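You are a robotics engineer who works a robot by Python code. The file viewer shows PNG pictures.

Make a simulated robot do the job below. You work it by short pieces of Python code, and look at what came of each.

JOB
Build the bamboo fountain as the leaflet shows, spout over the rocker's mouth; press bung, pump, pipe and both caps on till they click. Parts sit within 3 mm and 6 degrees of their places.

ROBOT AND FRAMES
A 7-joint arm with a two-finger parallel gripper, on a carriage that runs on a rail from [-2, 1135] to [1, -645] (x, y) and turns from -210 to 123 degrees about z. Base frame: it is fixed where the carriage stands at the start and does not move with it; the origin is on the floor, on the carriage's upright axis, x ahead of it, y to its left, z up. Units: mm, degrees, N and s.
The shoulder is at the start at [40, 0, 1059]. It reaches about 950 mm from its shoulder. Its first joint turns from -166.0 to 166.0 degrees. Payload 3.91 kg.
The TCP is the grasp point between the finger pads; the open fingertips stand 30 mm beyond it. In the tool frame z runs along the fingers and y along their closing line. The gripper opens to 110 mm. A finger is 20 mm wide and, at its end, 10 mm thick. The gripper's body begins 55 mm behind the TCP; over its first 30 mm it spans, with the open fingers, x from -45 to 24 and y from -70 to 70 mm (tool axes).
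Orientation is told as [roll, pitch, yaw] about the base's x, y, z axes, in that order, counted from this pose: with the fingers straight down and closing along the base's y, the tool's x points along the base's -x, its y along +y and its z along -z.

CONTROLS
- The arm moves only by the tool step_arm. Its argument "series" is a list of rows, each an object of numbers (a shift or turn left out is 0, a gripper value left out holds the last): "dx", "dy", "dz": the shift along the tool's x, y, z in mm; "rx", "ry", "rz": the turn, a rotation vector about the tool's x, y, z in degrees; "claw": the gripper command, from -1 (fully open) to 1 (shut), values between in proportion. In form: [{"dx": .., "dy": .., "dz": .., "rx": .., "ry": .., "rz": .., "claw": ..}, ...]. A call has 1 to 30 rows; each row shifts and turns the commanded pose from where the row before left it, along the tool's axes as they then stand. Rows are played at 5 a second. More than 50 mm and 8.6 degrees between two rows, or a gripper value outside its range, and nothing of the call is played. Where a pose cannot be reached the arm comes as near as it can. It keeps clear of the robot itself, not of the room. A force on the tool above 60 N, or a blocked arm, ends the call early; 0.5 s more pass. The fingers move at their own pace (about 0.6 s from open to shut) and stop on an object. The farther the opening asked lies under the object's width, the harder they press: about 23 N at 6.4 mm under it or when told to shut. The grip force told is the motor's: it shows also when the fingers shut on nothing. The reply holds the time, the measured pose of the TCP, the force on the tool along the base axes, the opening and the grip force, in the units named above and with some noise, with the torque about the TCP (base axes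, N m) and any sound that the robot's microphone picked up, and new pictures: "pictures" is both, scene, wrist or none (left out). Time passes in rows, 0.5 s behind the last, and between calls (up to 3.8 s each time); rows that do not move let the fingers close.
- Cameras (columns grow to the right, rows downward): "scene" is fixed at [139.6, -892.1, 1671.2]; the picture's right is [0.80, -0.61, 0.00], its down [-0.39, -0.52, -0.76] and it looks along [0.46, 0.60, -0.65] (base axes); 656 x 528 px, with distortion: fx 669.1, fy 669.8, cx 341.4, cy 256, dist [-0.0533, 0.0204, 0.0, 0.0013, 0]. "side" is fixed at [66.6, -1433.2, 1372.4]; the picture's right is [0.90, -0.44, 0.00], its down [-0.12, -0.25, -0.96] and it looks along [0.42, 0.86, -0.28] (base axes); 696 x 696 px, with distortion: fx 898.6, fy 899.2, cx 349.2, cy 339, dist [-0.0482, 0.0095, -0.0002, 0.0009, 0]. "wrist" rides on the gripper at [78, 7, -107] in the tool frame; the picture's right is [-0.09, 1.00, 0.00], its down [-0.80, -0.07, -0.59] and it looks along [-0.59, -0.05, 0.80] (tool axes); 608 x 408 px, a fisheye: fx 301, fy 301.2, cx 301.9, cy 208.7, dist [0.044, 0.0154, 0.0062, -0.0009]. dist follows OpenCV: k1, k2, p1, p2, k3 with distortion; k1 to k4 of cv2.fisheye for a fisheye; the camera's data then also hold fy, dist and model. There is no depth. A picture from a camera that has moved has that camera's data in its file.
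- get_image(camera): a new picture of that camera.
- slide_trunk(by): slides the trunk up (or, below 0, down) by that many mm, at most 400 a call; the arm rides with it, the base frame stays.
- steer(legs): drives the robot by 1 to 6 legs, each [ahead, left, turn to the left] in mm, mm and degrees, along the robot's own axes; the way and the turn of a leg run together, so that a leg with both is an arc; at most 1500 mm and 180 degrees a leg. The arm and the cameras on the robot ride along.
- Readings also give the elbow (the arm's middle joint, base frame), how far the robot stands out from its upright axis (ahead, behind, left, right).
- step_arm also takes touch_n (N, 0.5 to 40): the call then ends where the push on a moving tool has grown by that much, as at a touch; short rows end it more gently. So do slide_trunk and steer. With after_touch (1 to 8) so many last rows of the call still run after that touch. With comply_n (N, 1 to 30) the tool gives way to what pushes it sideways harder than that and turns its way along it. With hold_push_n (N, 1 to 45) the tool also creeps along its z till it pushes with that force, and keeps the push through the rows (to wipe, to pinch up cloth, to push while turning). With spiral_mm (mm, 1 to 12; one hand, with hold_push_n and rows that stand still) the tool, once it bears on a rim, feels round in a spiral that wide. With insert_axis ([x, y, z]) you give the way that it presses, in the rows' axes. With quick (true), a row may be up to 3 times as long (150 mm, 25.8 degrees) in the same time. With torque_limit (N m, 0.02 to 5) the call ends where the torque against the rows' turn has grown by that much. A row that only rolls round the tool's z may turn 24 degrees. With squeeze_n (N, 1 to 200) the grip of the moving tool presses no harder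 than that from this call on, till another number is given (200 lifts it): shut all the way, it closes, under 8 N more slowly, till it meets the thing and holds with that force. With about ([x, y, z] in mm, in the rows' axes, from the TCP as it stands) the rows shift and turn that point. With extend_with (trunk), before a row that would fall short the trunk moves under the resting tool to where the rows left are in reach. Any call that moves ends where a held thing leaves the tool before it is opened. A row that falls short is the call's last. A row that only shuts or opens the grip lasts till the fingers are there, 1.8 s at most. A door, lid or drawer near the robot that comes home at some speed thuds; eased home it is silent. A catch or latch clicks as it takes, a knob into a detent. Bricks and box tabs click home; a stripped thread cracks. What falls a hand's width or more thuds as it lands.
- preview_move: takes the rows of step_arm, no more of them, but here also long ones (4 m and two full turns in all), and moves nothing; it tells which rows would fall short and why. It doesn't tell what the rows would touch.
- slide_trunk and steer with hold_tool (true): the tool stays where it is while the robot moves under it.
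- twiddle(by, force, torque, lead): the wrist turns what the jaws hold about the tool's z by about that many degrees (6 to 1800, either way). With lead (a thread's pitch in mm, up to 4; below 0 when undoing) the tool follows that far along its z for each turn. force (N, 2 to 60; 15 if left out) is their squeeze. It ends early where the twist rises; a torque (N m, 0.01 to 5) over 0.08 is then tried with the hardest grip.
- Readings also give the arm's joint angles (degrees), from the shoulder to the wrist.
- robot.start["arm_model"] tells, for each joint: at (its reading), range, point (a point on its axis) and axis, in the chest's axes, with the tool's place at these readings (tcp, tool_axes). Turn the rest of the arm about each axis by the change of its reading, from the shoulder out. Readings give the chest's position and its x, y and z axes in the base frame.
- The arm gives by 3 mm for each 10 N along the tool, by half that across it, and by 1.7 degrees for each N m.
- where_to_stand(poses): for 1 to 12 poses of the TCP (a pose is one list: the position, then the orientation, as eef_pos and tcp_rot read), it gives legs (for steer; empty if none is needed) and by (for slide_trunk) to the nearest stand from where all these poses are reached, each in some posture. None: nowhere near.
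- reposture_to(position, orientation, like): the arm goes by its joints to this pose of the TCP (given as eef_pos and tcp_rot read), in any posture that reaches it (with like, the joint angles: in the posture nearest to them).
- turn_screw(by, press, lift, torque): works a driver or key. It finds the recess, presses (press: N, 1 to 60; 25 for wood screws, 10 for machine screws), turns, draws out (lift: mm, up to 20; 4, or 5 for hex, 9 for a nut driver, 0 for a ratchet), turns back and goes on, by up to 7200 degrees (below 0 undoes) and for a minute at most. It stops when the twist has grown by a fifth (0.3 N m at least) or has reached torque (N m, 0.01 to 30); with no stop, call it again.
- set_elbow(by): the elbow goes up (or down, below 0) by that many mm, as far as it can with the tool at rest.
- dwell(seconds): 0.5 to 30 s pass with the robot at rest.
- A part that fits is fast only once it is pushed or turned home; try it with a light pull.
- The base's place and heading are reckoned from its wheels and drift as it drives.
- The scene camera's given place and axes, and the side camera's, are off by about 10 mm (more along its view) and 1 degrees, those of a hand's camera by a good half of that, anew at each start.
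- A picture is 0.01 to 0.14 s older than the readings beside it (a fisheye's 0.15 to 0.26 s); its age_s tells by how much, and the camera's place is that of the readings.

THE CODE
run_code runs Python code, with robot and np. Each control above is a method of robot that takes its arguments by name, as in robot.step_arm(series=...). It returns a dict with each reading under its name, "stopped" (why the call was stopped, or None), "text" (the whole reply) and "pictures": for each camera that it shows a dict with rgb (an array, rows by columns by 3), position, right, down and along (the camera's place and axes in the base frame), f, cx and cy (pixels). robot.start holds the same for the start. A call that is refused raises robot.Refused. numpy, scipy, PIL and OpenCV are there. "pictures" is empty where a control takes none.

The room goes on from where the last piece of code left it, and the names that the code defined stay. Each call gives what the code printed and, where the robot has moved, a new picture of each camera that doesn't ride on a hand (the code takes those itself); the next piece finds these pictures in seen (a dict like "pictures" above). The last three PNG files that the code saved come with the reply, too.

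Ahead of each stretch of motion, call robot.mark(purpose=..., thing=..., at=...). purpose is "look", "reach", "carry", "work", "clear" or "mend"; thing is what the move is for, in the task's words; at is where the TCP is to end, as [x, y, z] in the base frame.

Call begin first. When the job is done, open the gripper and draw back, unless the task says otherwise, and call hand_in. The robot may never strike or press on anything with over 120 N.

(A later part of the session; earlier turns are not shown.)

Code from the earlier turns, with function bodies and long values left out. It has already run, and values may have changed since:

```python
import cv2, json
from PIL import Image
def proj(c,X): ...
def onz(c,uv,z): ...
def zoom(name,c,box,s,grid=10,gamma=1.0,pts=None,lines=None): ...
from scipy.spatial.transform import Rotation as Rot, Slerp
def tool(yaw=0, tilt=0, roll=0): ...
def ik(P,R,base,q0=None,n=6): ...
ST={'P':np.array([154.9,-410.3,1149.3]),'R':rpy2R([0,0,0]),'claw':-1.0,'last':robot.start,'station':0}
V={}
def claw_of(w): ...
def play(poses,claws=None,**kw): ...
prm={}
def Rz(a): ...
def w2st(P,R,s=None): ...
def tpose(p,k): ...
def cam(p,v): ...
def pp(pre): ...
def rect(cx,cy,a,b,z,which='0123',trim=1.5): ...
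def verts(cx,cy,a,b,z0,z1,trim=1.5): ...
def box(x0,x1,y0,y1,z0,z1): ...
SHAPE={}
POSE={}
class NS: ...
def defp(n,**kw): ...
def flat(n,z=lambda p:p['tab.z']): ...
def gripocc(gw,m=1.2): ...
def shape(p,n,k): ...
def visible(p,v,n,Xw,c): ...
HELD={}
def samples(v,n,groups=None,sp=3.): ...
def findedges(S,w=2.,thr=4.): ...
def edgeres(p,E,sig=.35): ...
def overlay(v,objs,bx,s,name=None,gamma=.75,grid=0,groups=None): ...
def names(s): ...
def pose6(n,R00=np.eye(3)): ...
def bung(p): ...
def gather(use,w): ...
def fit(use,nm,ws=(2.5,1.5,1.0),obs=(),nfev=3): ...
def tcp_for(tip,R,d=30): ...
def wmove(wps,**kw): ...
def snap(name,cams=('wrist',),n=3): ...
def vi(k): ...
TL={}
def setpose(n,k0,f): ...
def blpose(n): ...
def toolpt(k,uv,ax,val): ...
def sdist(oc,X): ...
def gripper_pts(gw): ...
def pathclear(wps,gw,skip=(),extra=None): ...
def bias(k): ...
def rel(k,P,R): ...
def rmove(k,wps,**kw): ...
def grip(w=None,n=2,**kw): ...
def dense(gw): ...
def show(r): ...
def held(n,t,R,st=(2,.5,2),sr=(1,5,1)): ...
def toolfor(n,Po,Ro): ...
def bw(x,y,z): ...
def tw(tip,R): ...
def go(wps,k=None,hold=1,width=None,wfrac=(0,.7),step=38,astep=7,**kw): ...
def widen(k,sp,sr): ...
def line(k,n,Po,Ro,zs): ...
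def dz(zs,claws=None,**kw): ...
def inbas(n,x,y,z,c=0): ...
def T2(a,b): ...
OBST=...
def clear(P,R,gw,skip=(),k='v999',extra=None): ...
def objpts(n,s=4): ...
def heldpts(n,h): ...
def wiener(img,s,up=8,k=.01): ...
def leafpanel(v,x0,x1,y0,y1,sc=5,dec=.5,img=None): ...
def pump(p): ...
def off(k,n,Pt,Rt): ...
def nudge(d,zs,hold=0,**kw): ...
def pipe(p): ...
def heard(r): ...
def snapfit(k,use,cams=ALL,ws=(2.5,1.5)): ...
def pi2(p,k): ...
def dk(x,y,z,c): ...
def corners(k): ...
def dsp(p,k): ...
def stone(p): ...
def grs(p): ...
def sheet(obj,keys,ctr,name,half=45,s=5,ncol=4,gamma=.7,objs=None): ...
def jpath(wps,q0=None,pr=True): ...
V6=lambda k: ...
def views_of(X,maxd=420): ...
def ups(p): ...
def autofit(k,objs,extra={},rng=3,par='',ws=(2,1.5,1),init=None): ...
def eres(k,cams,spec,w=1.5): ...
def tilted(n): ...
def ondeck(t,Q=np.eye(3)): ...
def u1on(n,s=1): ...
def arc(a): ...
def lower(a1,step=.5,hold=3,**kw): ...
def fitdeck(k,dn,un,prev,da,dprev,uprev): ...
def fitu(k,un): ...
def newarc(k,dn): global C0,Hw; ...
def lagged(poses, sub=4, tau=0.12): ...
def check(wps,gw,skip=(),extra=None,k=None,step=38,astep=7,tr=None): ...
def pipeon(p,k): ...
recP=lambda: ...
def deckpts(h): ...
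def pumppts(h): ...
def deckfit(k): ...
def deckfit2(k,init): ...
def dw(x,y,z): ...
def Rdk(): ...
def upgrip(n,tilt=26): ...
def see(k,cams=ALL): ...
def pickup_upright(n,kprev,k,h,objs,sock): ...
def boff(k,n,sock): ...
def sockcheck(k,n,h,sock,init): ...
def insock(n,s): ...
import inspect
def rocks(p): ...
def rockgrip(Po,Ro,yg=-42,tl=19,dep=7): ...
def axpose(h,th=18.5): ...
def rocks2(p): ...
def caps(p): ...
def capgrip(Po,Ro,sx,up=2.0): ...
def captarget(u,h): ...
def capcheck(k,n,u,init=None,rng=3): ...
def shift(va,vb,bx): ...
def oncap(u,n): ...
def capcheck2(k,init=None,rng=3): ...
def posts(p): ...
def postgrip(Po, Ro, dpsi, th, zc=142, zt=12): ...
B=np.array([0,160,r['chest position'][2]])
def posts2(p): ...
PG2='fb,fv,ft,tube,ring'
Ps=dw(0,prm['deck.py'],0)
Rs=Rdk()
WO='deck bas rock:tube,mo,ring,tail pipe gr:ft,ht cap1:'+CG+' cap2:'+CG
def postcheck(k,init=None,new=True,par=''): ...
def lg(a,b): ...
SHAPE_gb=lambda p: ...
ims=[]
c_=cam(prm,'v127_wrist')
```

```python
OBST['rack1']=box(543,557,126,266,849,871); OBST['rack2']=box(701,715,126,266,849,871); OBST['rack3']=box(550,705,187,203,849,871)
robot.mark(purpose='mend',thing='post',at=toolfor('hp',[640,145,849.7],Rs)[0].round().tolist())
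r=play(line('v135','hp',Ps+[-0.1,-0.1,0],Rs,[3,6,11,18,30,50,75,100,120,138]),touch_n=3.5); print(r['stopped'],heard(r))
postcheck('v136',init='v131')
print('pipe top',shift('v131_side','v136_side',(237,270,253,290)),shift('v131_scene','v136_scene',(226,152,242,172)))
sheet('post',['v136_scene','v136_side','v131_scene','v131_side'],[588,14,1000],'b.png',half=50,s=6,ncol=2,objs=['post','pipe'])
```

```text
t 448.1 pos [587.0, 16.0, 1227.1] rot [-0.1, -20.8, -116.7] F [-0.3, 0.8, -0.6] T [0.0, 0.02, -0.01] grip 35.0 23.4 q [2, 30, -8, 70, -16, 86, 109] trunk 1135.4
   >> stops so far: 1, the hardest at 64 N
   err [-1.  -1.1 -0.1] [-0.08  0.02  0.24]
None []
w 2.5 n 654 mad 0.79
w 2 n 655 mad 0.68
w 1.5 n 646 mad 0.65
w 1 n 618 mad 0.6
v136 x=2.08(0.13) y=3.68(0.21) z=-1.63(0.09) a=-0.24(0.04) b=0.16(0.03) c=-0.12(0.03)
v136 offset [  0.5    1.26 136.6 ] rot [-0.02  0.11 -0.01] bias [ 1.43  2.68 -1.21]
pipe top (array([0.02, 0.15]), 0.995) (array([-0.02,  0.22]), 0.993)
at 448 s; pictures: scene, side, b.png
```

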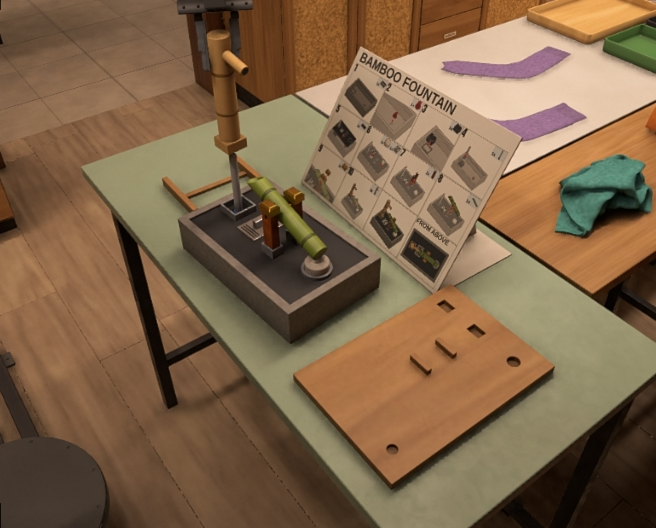

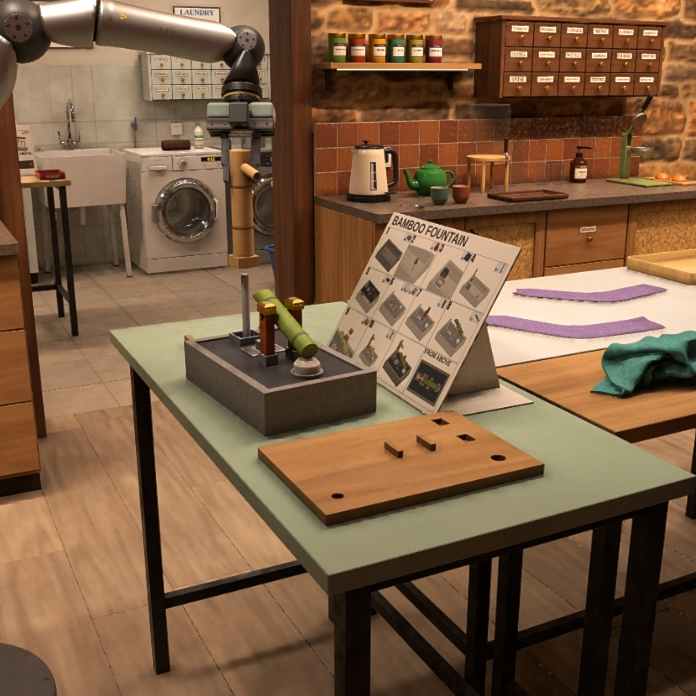

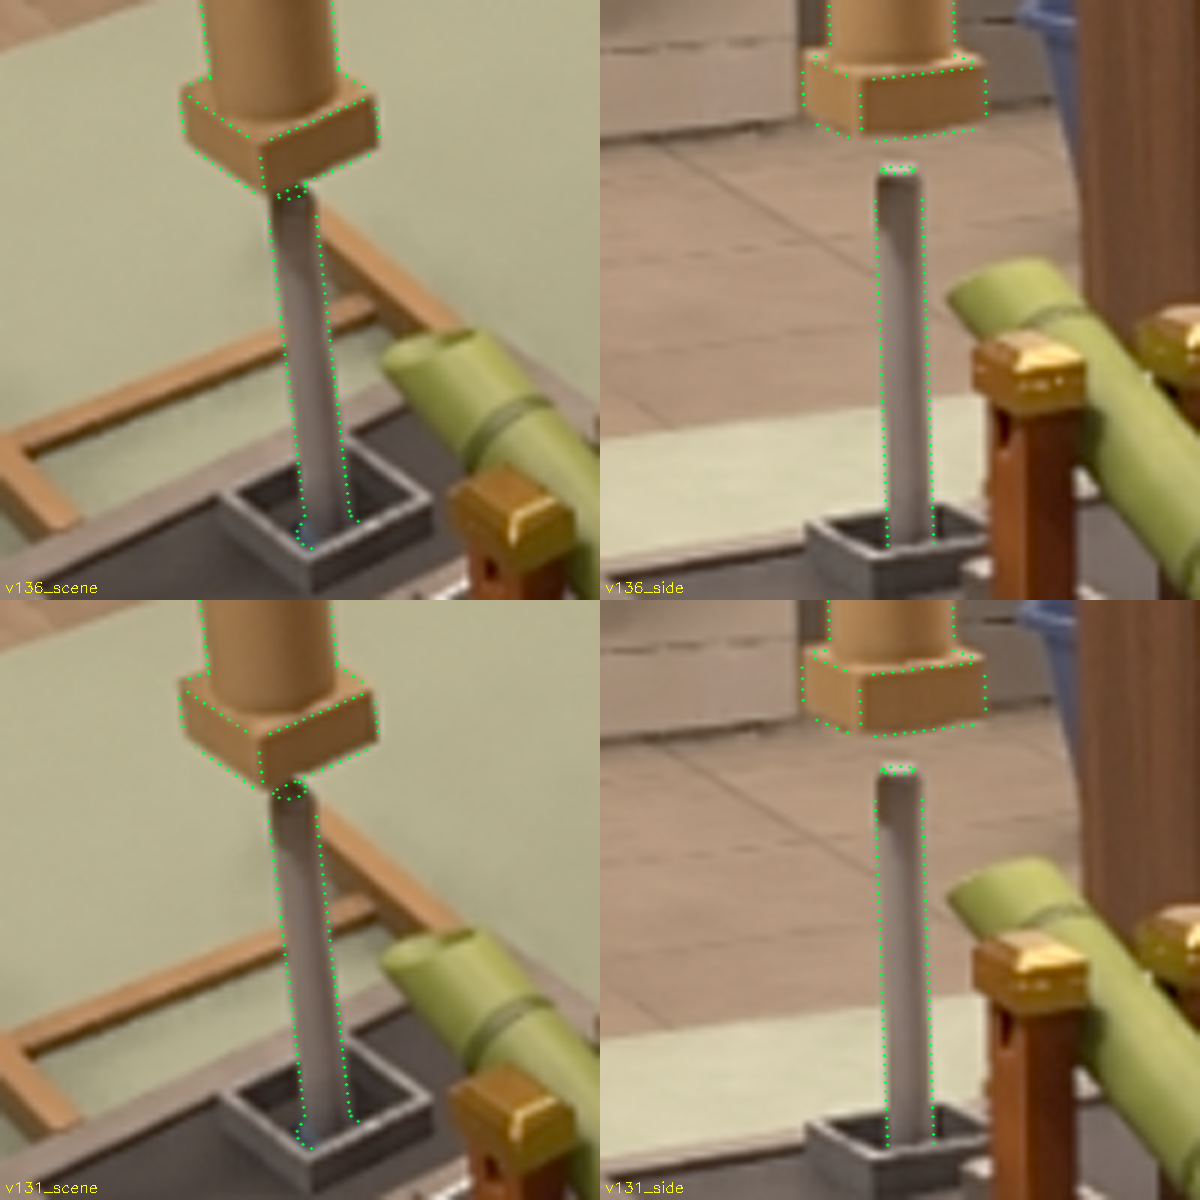

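```python
def tiltpost(yaw,az,t):
    ax=np.array([np.sin(np.radians(az)),-np.cos(np.radians(az)),0])
    R_=Rot.from_rotvec(ax*np.radians(t)).as_matrix()@Rz(yaw); return R_
for yaw,az,t,pos in [(20,-102,40,[600,-5,1110]),(20,-102,45,[590,-10,1120]),(25,-100,45,[610,0,1120]),(5,-110,40,[580,-10,1110])]:
    R_=tiltpost(yaw,az,t); w=toolfor('hp',pos,R_); eye=cam(prm,'v136_side')['position']-np.array(pos); eye/=np.linalg.norm(eye)
    print(-R_[:,2],'obliq',np.degrees(np.arcsin(-R_[:,2]@eye)).round(),w[0],ik(*w2st(*w),B,ST['last']['joint angles'],n=1))
```

```text
[-0.13 -0.63 -0.77] obliq 30.0 [ 623.63  105.93 1240.62] (np.float64(0.0), array([-20.,  41., -16.,  65., -47.,  97., 112.]))
[-0.15 -0.69 -0.71] obliq 35.0 [ 615.91  111.65 1240.24] (np.float64(0.0), array([-22.,  42., -17.,  68., -50.,  98., 114.]))
[-0.12 -0.7  -0.71] obliq 35.0 [ 631.49  122.5  1240.24] (np.float64(0.0), array([-22.,  43., -15.,  65., -51.,  97., 110.]))
[-0.22 -0.6  -0.77] obliq 30.0 [ 619.17   96.42 1240.64] (np.float64(0.0), array([-18.,  46., -19.,  56., -41., 106., 118.]))
at 448 s; pictures: none, as the robot has not moved
```

```python
wl=toolfor('hp',[595,10,1115],tiltpost(18,-102,43))
wps=[toolfor('hp',[590,15,1078],tiltpost(8,-102,6)),wl]
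c2=check(wps,35,skip=('rec','post'),extra=heldpts('post','hp'),tr='pipe',step=32,astep=6); print(c2); assert min(c2.values())>12
robot.mark(purpose='look',thing="post's bore",at=wl[0].round().tolist())
r=go(wps,hold=2,step=32,astep=6)
see('v137'); HELD['v137']='post'; widen('v137',2,.15)
ims=[robot.get_image(camera='side')['pictures']['side']['rgb'].astype(np.float32) for _ in range(8)]
avg=np.mean(ims,0); u,v=proj(cam(prm,'v137_side'),np.array([POSE['post'](prm,'v137')[0]]))[0].round().astype(int); print(u,v)
fit({'v137_side':'post:fb,fv,ft,tube','v137_scene':'post:fb,fv,ft,tube'},V6('v137'),ws=(3,2,1.5,1))
bx=(u-24,v-24,u+24,v+24)
Image.fromarray(np.hstack([zoom(None,avg,bx,16,0,.6),overlay('v137_side',['post'],bx,16,None,.6)])).save('a.png')
```

```text
pipe [19, 20, 22, 25, 28, 31, 34, 36, 38, 39, 40, 40, 40, 40, 40, 40, 40, 40, 40, 40, 40, 40, 40, 40, 40, 40, 40, 40, 40, 40, 40, 40, 40, 40, 40, 40]
{'pipe': 18.6}
t 450.5 pos [620.4, 129.0, 1238.5] rot [3.2, -64.0, -106.5] F [0.11, 0.23, -0.97] T [0.07, 0.01, 0.0] grip 35.0 23.0 q [-21, 42, -13, 64, -50, 102, 116] trunk 1135.5
   >> stops so far: 1, the hardest at 64 N
   err [ 0.4  0.2 -1. ] [-0.05 -0.02 -0.02]
248 232
w 3 n 139 mad 0.41
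w 2 n 139 mad 0.4
w 1.5 n 139 mad 0.4
w 1 n 138 mad 0.4
at 451 s; pictures: scene, side, a.png
```

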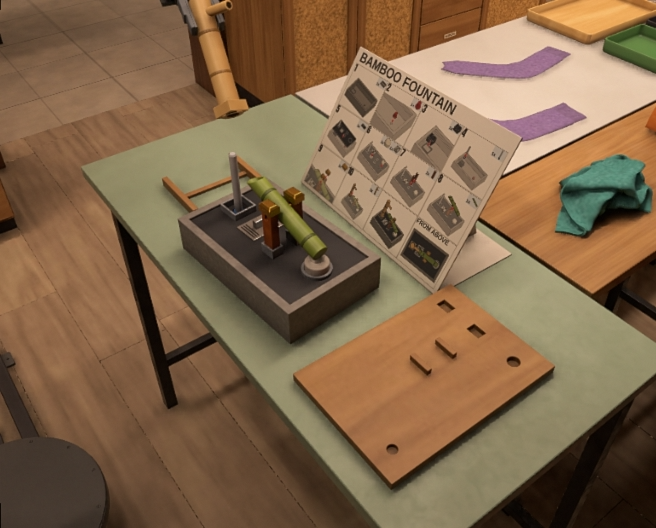

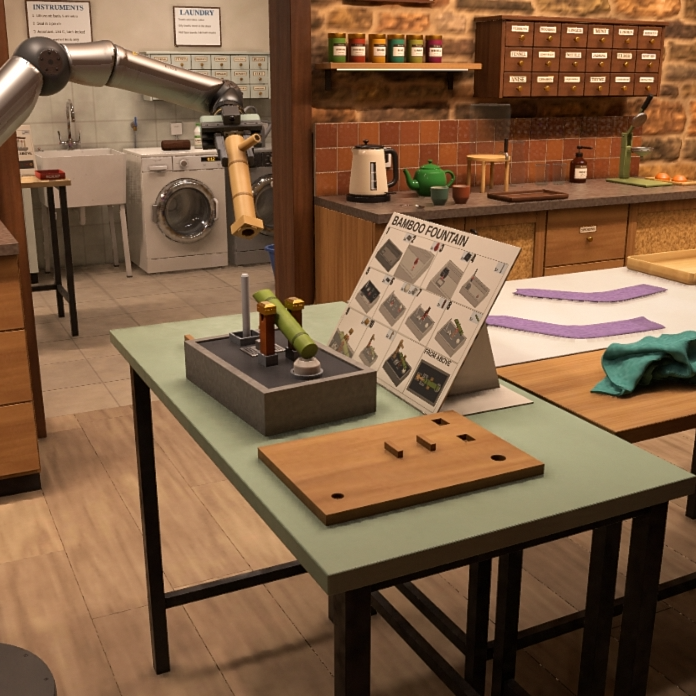

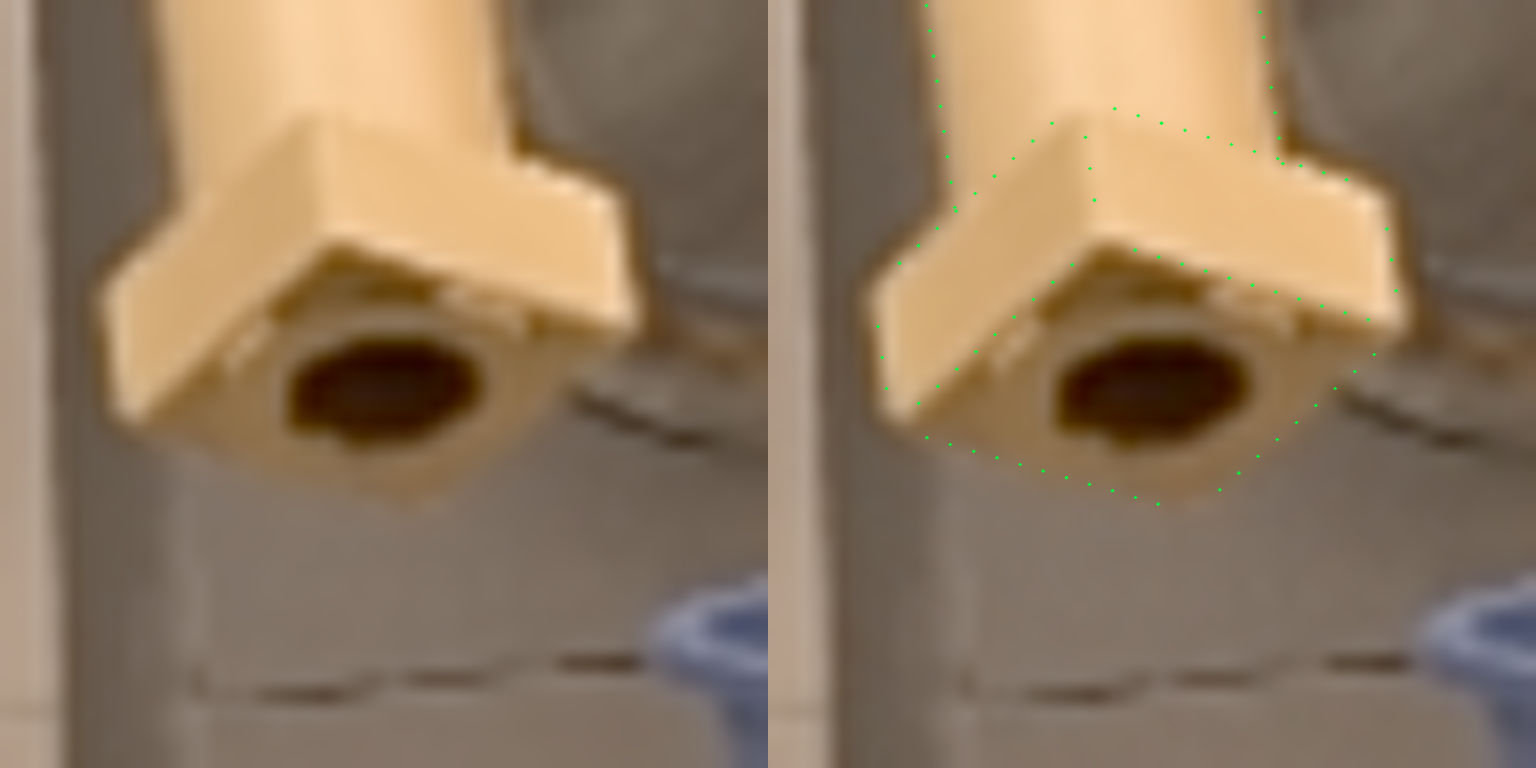

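```python
Po,Ro=POSE['post'](prm,'v137'); c_=cam(prm,'v137_side')
J=np.array([(proj(c_,np.array([Po+Ro[:,i]]))[0]-proj(c_,np.array([Po]))[0]) for i in(0,1)]).T; pxa=abs(np.linalg.det(J))
yy,xx=np.mgrid[v-12:v+13,u-16:u+17]; uv0=proj(c_,np.array([Po]))[0]
XY=np.linalg.solve(J,np.stack([xx.ravel()-uv0[0],yy.ravel()-uv0[1]])).T; rr=np.linalg.norm(XY,axis=1)
for g in (1,2.2):
    I=((avg[yy,xx].mean(-1)/255)**g).ravel()
    face=np.median(I[(rr>14.5)&(np.abs(XY).max(1)<17)]); dark=np.median(I[rr<6]); m=rr<14.5
    A=((face-I[m])/(face-dark)).sum()/pxa; print(g,face.round(3),dark.round(3),'r',np.sqrt(A/np.pi).round(2))
print([ (e[0]) for e in TL['pipe']],[e[0] for e in TL['pump']])
ims=[overlay(k,['pipe','deck'],tuple(np.r_[proj(cam(prm,k),np.array([Ps]))[0].round().astype(int)-20,proj(cam(prm,k),np.array([Ps]))[0].round().astype(int)+20]),12,None,.7) for k in('v126_wrist','v127_wrist','v106_wrist')]
ims2=[zoom(None,V[k],tuple(np.r_[proj(cam(prm,k),np.array([Ps]))[0].round().astype(int)-20,proj(cam(prm,k),np.array([Ps]))[0].round().astype(int)+20]),12,0,.7) for k in('v126_wrist','v127_wrist','v106_wrist')]
Image.fromarray(np.vstack([np.hstack(ims),np.hstack(ims2)])).save('a.png')
```

```text
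1 0.24 0.025 r 10.46
2.2 0.043 0.0 r 10.99
[0, 22, 29, 31, 33, 66] [0, 16, 17, 18, 21, 31, 33, 66, 74, 79, 82, 85, 87]
at 451 s; pictures: a.png
```

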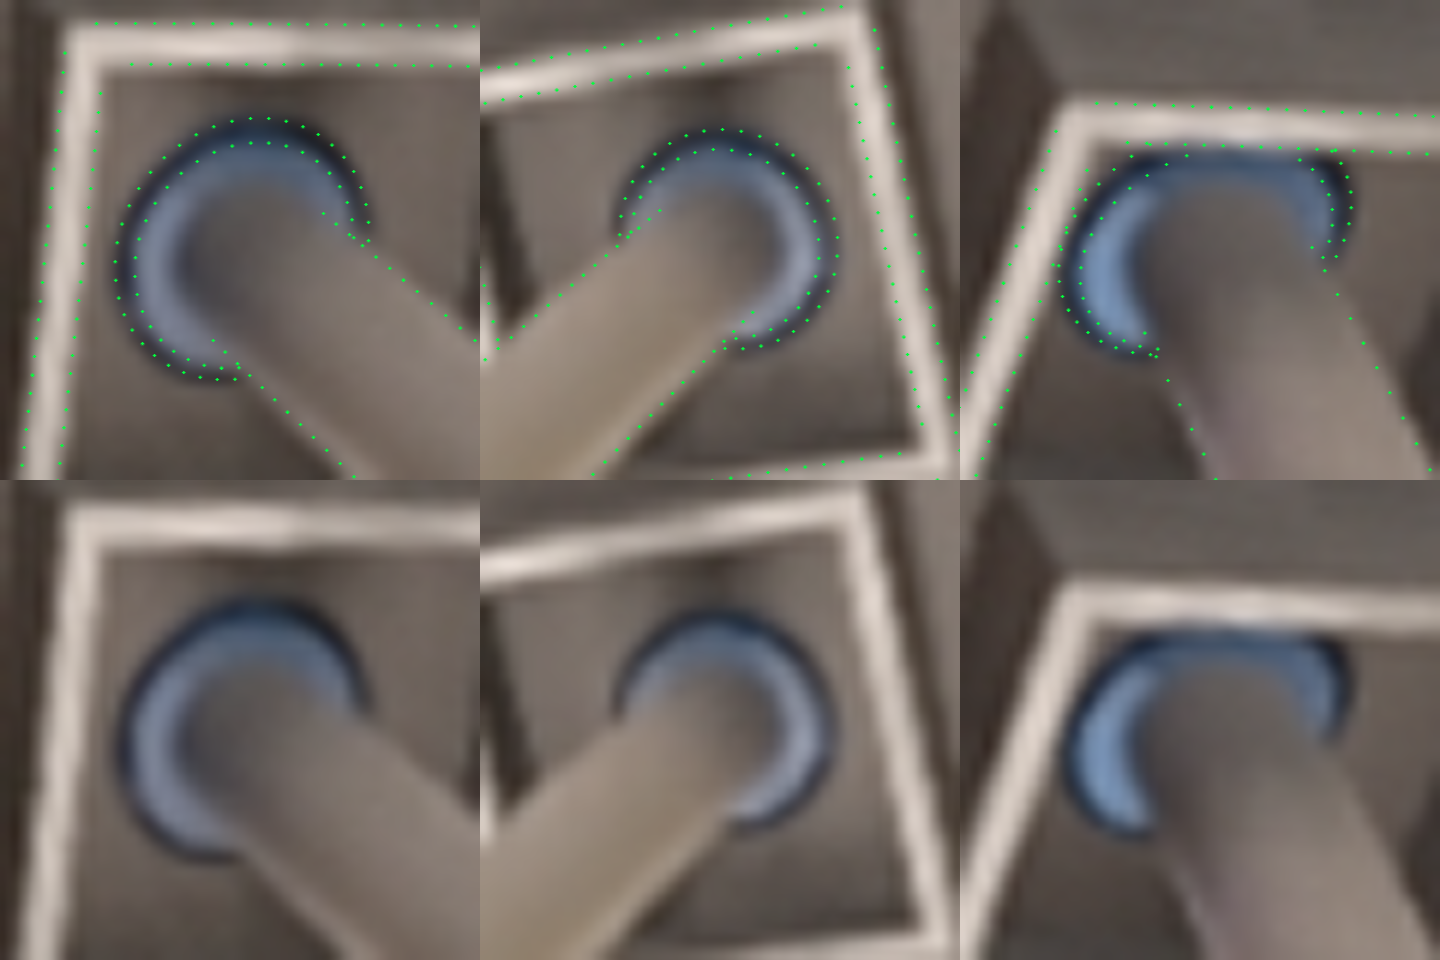

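```python
PK=np.array([640,145,prm['tab.z']])
wps=[toolfor('hp',[625,105,1040],tiltpost(9,-102,12)),toolfor('hp',[639,143,950],Rs),toolfor('hp',PK+[0,0,12],Rs)]
c2=check(wps,35,skip=('rec','post'),extra=heldpts('post','hp'),tr='pipe',step=32,astep=6); print(c2); c1=check(wps,35,skip=('rec','post')); print(c1); assert min(c2.values())>10
robot.mark(purpose='mend',thing='post',at=toolfor('hp',PK,Rs)[0].round().tolist())
r=go(wps,k='v133',hold=0,step=32,astep=6)
r=dz([-4,-8,-10,-12,-14,-16],touch_n=2.5); print(r['stopped'],heard(r))
see('v138'); HELD['v138']='post'; widen('v138',2,.2)
for c_ in 'xyzabc': prm['v138.'+c_]=prm['v135.'+c_]
fit({'v138_wrist':WO+' post:'+PG2,'v138_scene':'post:'+PG2,'v138_side':'post:'+PG2},V6('v138')+' hp',ws=(3,2,1.5,1)); pp('v138 hp')
off('v138','post',PK,Rs)
overlay('v138_wrist',['post','deck','rock','pipe','bas'],(100,0,500,270),3,'a.png');
```

```text
pipe [40, 40, 40, 40, 40, 40, 40, 40, 40, 40, 40, 40, 40, 40, 40, 40, 40, 40, 40, 40, 40, 40, 40, 40, 40, 40, 40, 40, 40, 40, 40, 40, 40, 40, 40, 40, 40, 40, 40, 40, 40, 40, 40, 40, 40]
{'rack3': 20.5, 'table': 12.0, 'rack2': 39.5}
{}
t 453.5 pos [637.9, 146.0, 1034.4] rot [0.1, -21.2, -116.9] F [0.3, -0.2, -0.8] T [-0.03, -0.02, -0.01] grip 35.0 23.3 q [-7, 46, -2, 73, -17, 72, 129] trunk 1135.4
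   >> stops so far: 1, the hardest at 64 N
   err [-1.9 -1.   0.4] [-0.32  0.04  0.07]
t 455.1 pos [638.9, 144.9, 1023.7] rot [0.2, -21.1, -116.9] F [0.9, -0.5, -0.7] T [0.0, -0.01, -0.02] grip 35.0 23.0 q [-7, 47, -3, 73, -17, 71, 129] trunk 1135.4
   >> stops so far: 1, the hardest at 64 N
   >> stopped in row 6: the force on the tool changed by as much as was asked; the commanded pose now lies on the row's line, as far along as the tool got
stopped in row 6: the force on the tool changed by as much as was asked; the commanded pose now lies on the row's line, as far along as the tool got []
w 3 n 471 mad 0.31
w 2 n 466 mad 0.31
w 1.5 n 467 mad 0.31
w 1 n 464 mad 0.3
v138 x=0.36(0.21) y=1.12(0.37) z=-0.06(0.21) a=0.03(0.14) b=-0.01(0.10) c=-0.09(0.03)
hp x=59.37(0.07) y=0.18(0.05) z=162.88(0.20) a=0.05(0.09) b=0.02(0.05) c=0.22(0.22)
v138 offset [-2.23 -3.32  0.59] rot [-0.16 -0.16 -0.08] bias [ 0.02  1.12 -0.08]
at 455 s; pictures: scene, side, a.png
```

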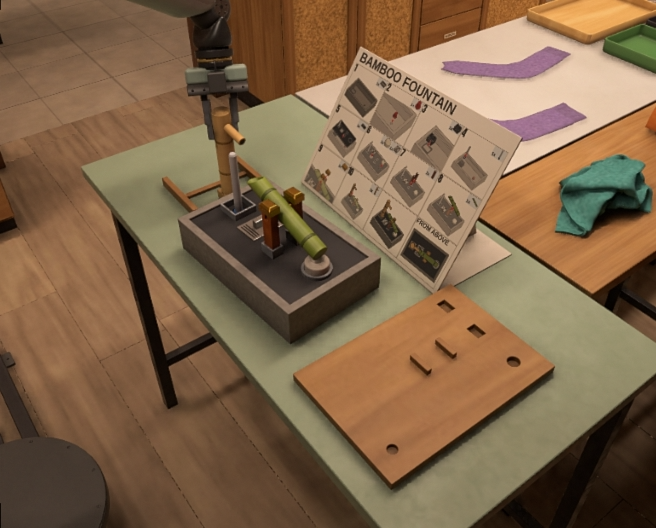

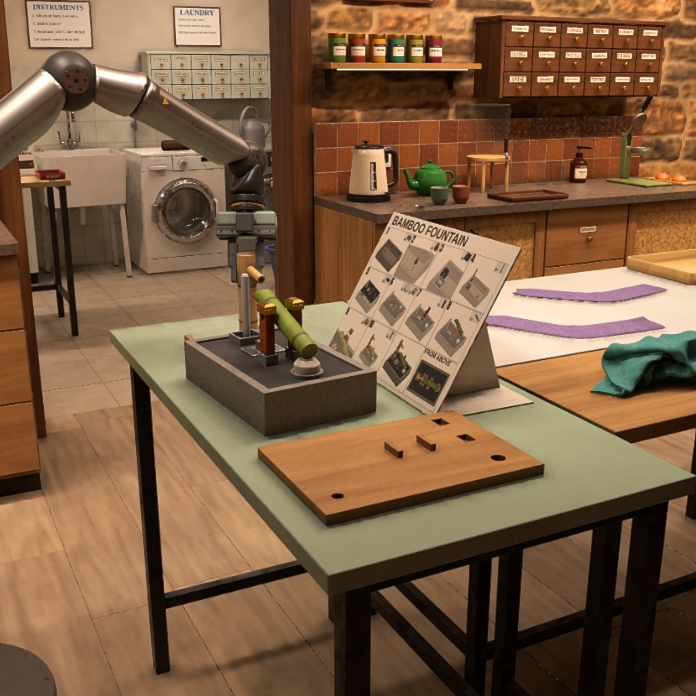

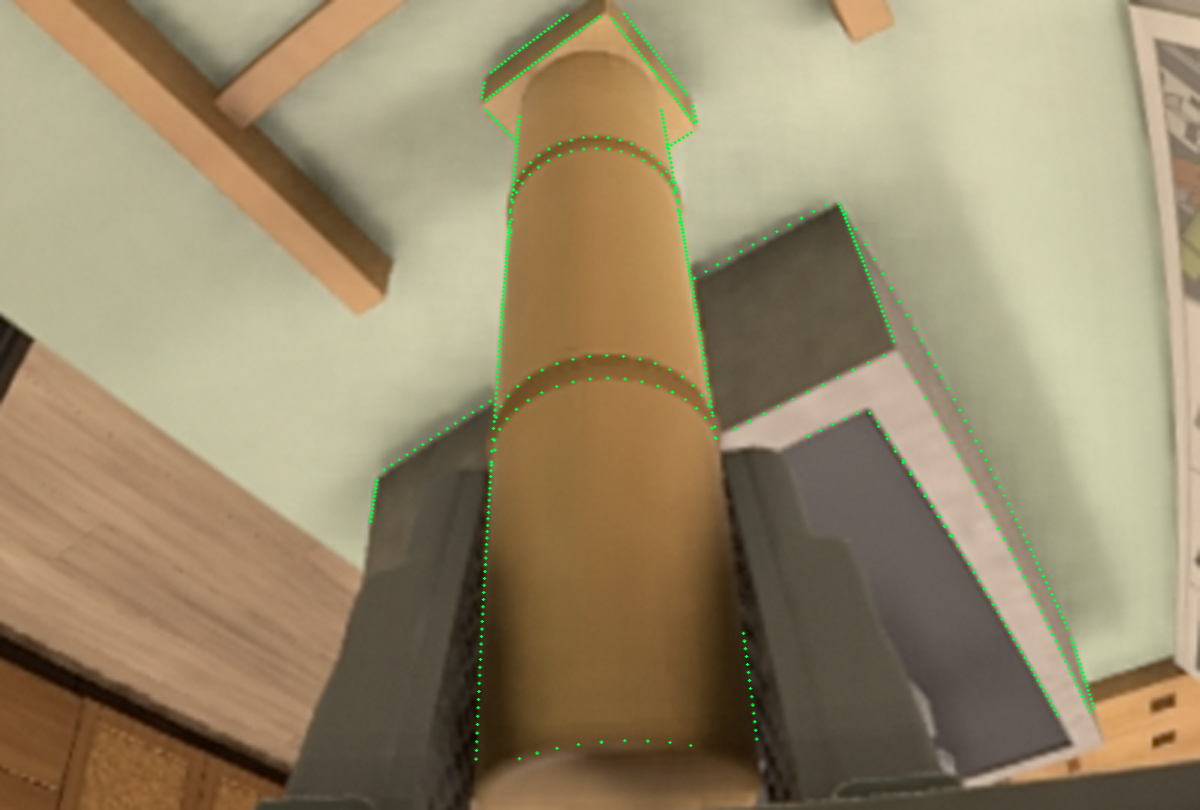

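```python
Po,Ro=POSE['post'](prm,'v138')
defp('p1',x=(Po[0],1.5),y=(Po[1],1.5),c=(np.degrees(np.arctan2(Ro[1,0],Ro[0,0])),1)); setpose('post',139,flat('p1'))
P,R=tpose(prm,'v138'); P1=P-R[:,2]*78
c=check([(P1,R)],56,skip=('rec',),tr='post'); print(c); assert min(c.values())>6
P_,R_=POSE['pipe'](prm,'v999'); PT=P_+R_[:,2]*prm['pipe.h']; RP=tool(-85,0)
robot.mark(purpose='mend',thing='pipe',at=(PT+[0,0,12]).round().tolist())
r=grip(56,2)
P0=ST['P'].copy(); Rr=ST['R']
r=play([(P0-Rr[:,2]*d,Rr) for d in (15,35,58,78)],touch_n=4); print(r['stopped'],heard(r)); assert not r['stopped']
wps=[(np.array([630,110,1122.]),tool(-104,12)),(np.array([595,35,1108.]),tool(-88,2)),(PT+[0,0,44],RP)]
c=check(wps,40,skip=('rec',),tr='post'); print(c); assert min(c.values())>12
r=go(wps,k='v133',hold=4,width=34,wfrac=(.4,.8))
see('v139'); widen('v139',2,.2)
autofit('v139','deck bas rock:tube,mo,ring,tail gr:ft,ht pipe',extra={'v139_scene':'fin','v139_side':'fin'})
fit({'v139_wrist':'post','v139_scene':'post','v139_side':'post'},'p1',ws=(3,2,1.5,1)); pp('p1')
overlay('v139_wrist',['post','deck','rock','pipe','bas'],(100,0,500,270),3,'a.png');
P,R=tpose(prm,'v139'); print(R.T@(PT-P))
```

```text
post [11, 11, 11, 11, 11, 11, 10, 10, 10, 10, 10, 10, 12, 15, 18, 20, 22, 23, 24, 25, 25]
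{'post': 10.4}
t 455.8 pos [638.6, 146.7, 1024.5] rot [0.2, -21.1, -116.9] F [-0.05, -0.28, -0.2] T [-0.02, 0.01, 0.01] grip 55.8 0.0 q [-7, 48, -3, 73, -17, 71, 129] trunk 1135.4
   >> stops so far: 1, the hardest at 64 N
   err [-0.3  1.8  0.8] [0. 0. 0.]
t 459.5 pos [650.8, 170.9, 1095.9] rot [0.2, -21.1, -116.9] F [-0.3, -0.6, -0.3] T [0.01, -0.03, 0.0] grip 55.8 0.0 q [-9, 46, -3, 65, -16, 82, 127] trunk 1135.4
   >> stops so far: 1, the hardest at 64 N
   err [-0.6  0.8 -0.6] [0. 0. 0.]
None []
post [23, 23, 24, 24, 26, 28, 30, 33, 35, 38, 40, 40, 40, 40, 40, 40, 40, 40, 40, 40, 40, 40, 40, 40, 40, 40, 40, 40, 40, 40]
{'post': 23.1, 'pipe': 22.0}
t 462.0 pos [584.7, 15.4, 1081.6] rot [-0.2, 0.0, -85.2] F [0.09, 0.07, -0.27] T [0.0, -0.01, -0.01] grip 33.9 0.0 q [20, 32, 9, 88, -5, 60, 75] trunk 1135.8
   >> stops so far: 1, the hardest at 64 N
   err [-1.5  1.5 -1.2] [-0.09  0.31 -0.18]
[(-361, [1.6, 1.1, -0.3]), (-360, [1.6, 1.1, -0.4]), (-238, [1.8, -1.4, 0.5]), (-226, [-1.3, 0.7, -0.7]), (-121, [-0.9, -1.8, 0.1])]
w 2 n 512 mad 0.58
w 1.5 n 509 mad 0.56
w 1 n 491 mad 0.54
v139 x=1.47(0.09) y=0.87(0.15) z=-0.13(0.12) a=0.12(0.05) b=-0.03(0.03) c=0.23(0.04)
w 3 n 141 mad 0.82
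w 2 n 141 mad 0.78
w 1.5 n 139 mad 0.73
w 1 n 135 mad 0.72
p1 x=638.12(0.12) y=141.18(0.09) c=5.21(0.14)
[-0.28  1.83 41.99]
at 462 s; pictures: scene, side, a.png
```

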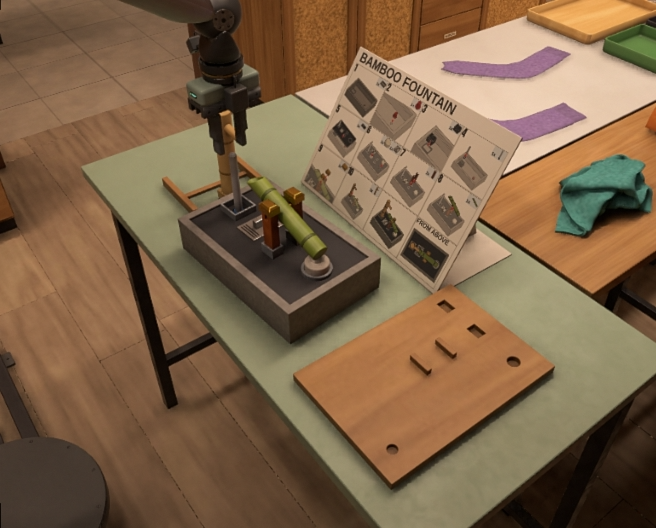

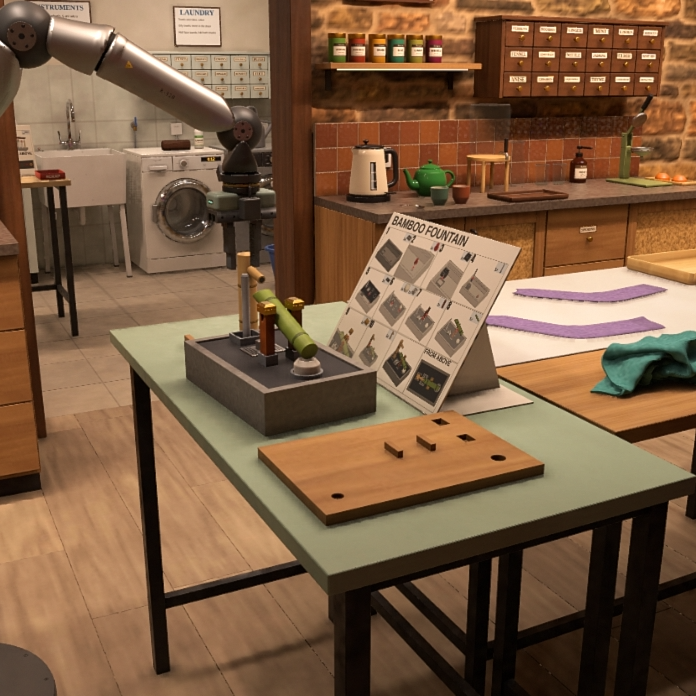

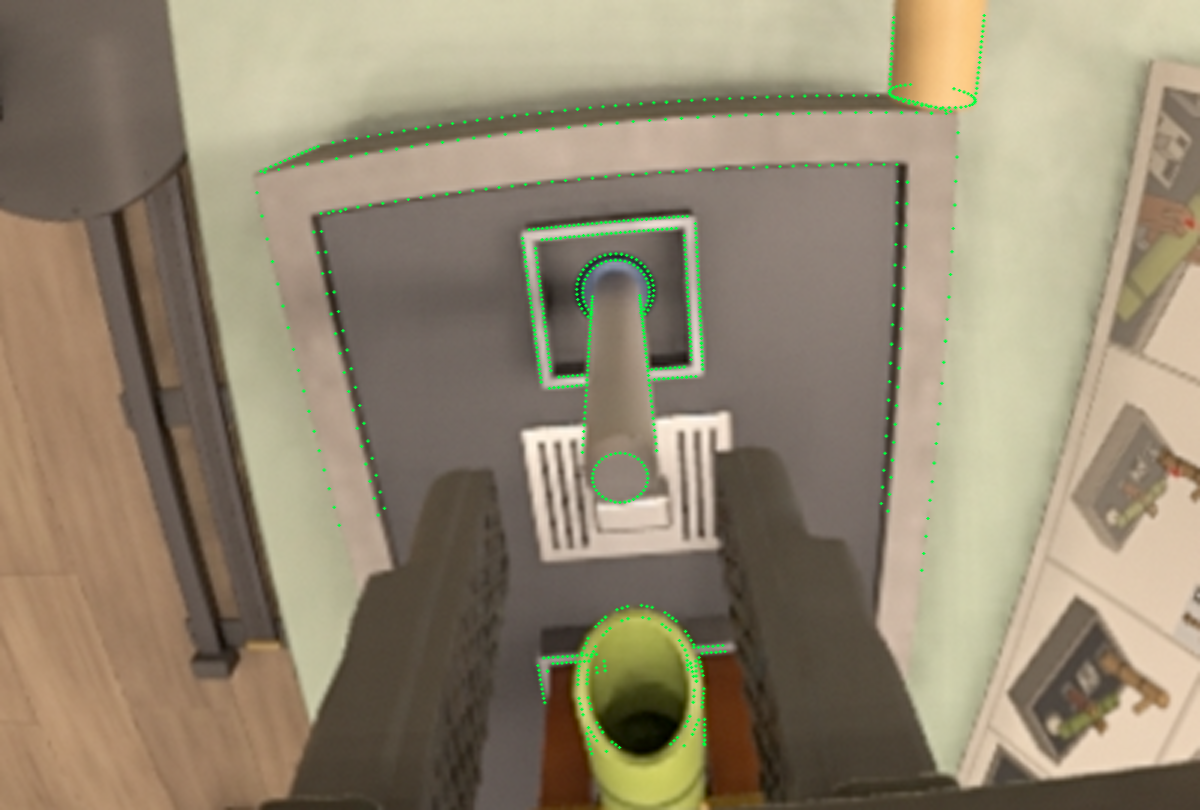

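```python
poses=[rel('v139',PT+[0,0,z],RP) for z in (36,26,17,12,12,12,12)]
r=play(poses,[None,None,claw_of(23),claw_of(23),claw_of(23),claw_of(23),claw_of(23)],touch_n=3); print(r['stopped'],heard(r))
see('v140'); widen('v140',2,.2)
autofit('v140','deck bas rock:tube,mo,ring,tail gr:ft,ht pipe',init='v139',rng=0)
P,R=tpose(prm,'v140'); print(R.T@(PT-P))
overlay('v140_wrist',['deck','pipe','fin'],(240,50,380,230),6,'a.png');
```

```text
t 464.0 pos [586.8, 14.1, 1052.6] rot [0.4, 0.1, -85.1] F [-0.01, 0.22, 0.03] T [0.01, -0.01, -0.01] grip 22.9 0.1 q [20, 34, 8, 90, -5, 56, 75] trunk 1135.8
   >> stops so far: 1, the hardest at 64 N
   err [-1.1  0.2 -0.2] [ 0.17 -0.01 -0.05]
None []
[(-366, [0.5, 1.4, -0.6])]
w 2 n 502 mad 0.51
w 1.5 n 501 mad 0.49
w 1 n 481 mad 0.46
v140 x=0.48(0.07) y=1.89(0.09) z=-0.31(0.10) a=-0.10(0.04) b=-0.04(0.03) c=-0.00(0.04)
[ 0.14 -0.28 13.06]
at 464 s; pictures: scene, side, a.png
```

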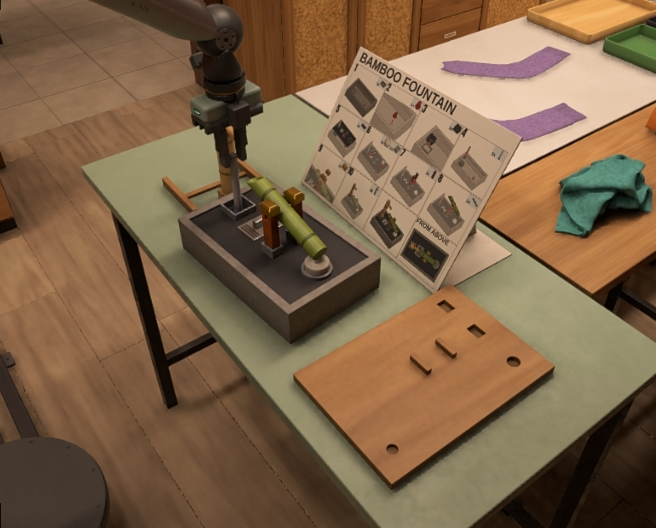

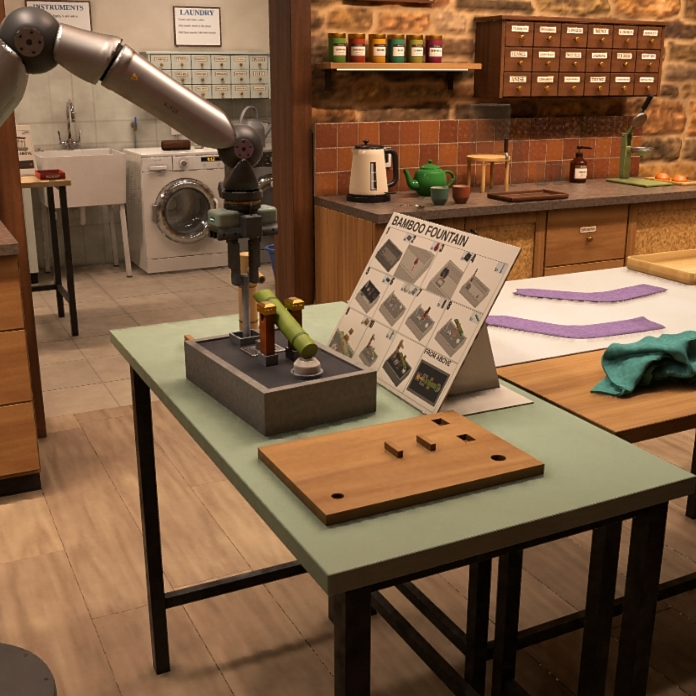

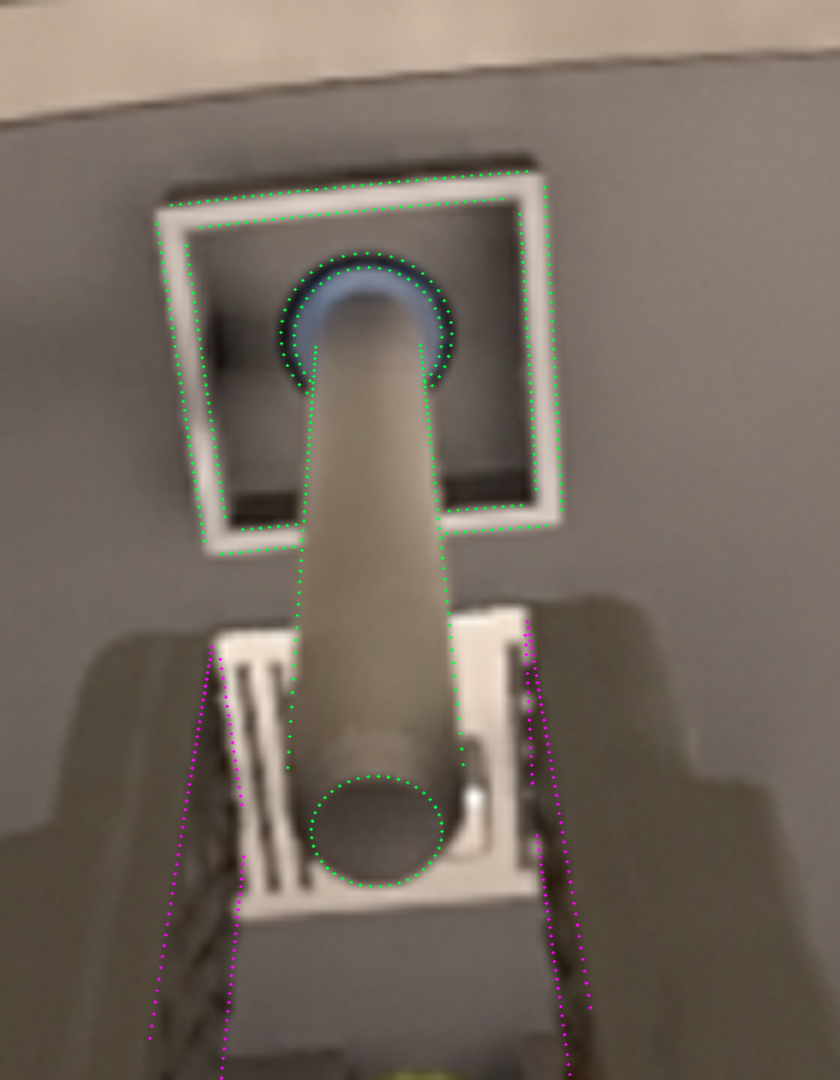

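```python
r=grip(None,2,squeeze_n=5); print(heard(r))
r=dz([1,2.5,4,6,6,6,6,6,6,6]); print(heard(r)); print(r['text'][-400:])
see('v141'); widen('v141',2,.2)
autofit('v141','deck bas rock:tube,mo,ring,tail gr:ft,ht',init='v140',rng=0)
print('hand rose',tpose(prm,'v141')[0]-tpose(prm,'v140')[0])
Image.fromarray(np.hstack([zoom(None,V[k+'_wrist'],(250,65,355,215),6,0,.7) for k in('v140','v141')])).save('a.png')
Image.fromarray(np.hstack([zoom(None,V[k+'_scene'],(215,180,265,225),14,0,.7) for k in('v140','v141')])).save('b.png')
```

```text
t 465.6 pos [587.5, 14.7, 1052.1] rot [0.3, 0.2, -85.0] F [-0.1, 0.17, -0.13] T [0.02, 0.04, 0.02] grip 13.5 6.0 q [20, 35, 8, 90, -5, 56, 75] trunk 1135.8
   >> stops so far: 1, the hardest at 64 N
   err [-0.4  0.8 -0.7] [0.26 0.1  0.05]
[]
t 467.7 pos [587.6, 14.2, 1058.3] rot [0.3, 0.2, -85.0] F [0.14, 0.39, -1.14] T [-0.03, -0.01, 0.04] grip 13.5 5.9 q [20, 34, 8, 90, -5, 56, 75] trunk 1135.8
   >> stops so far: 1, the hardest at 64 N
   err [-0.3  0.3 -0.5] [0.26 0.1  0.05]
[]
4.1, 8.2, 89.8, -5.3, 56.2, 74.7]
elbow: [271.6, 75.3, 1434.6]
joints allow a turn about the tool's z of: [140.0, -280.0]
trunk travel left (down, up): [-582.0, 8.0]
robot x, y, heading: [1.4, 154.2, -0.3]
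stands out: [645.0, 209.0, 1191.0, 1010.0]
chest position: [0.6, 154.8, 1135.8]
chest axes: [[1.0, -0.0029, -0.0001], [0.0029, 1.0, 0.0], [0.0001, 0.0, 1.0]]
stops so far: 1, the hardest at 64 N
[(-328, [0.9, 2.2, -0.2])]
w 2 n 397 mad 0.38
w 1.5 n 387 mad 0.35
w 1 n 381 mad 0.34
v141 x=0.95(0.20) y=2.45(0.21) z=-0.19(0.13) a=-0.22(0.09) b=-0.01(0.08) c=-0.04(0.04)
hand rose [0.33 0.86 5.66]
at 468 s; pictures: scene, side, a.png, b.png
```

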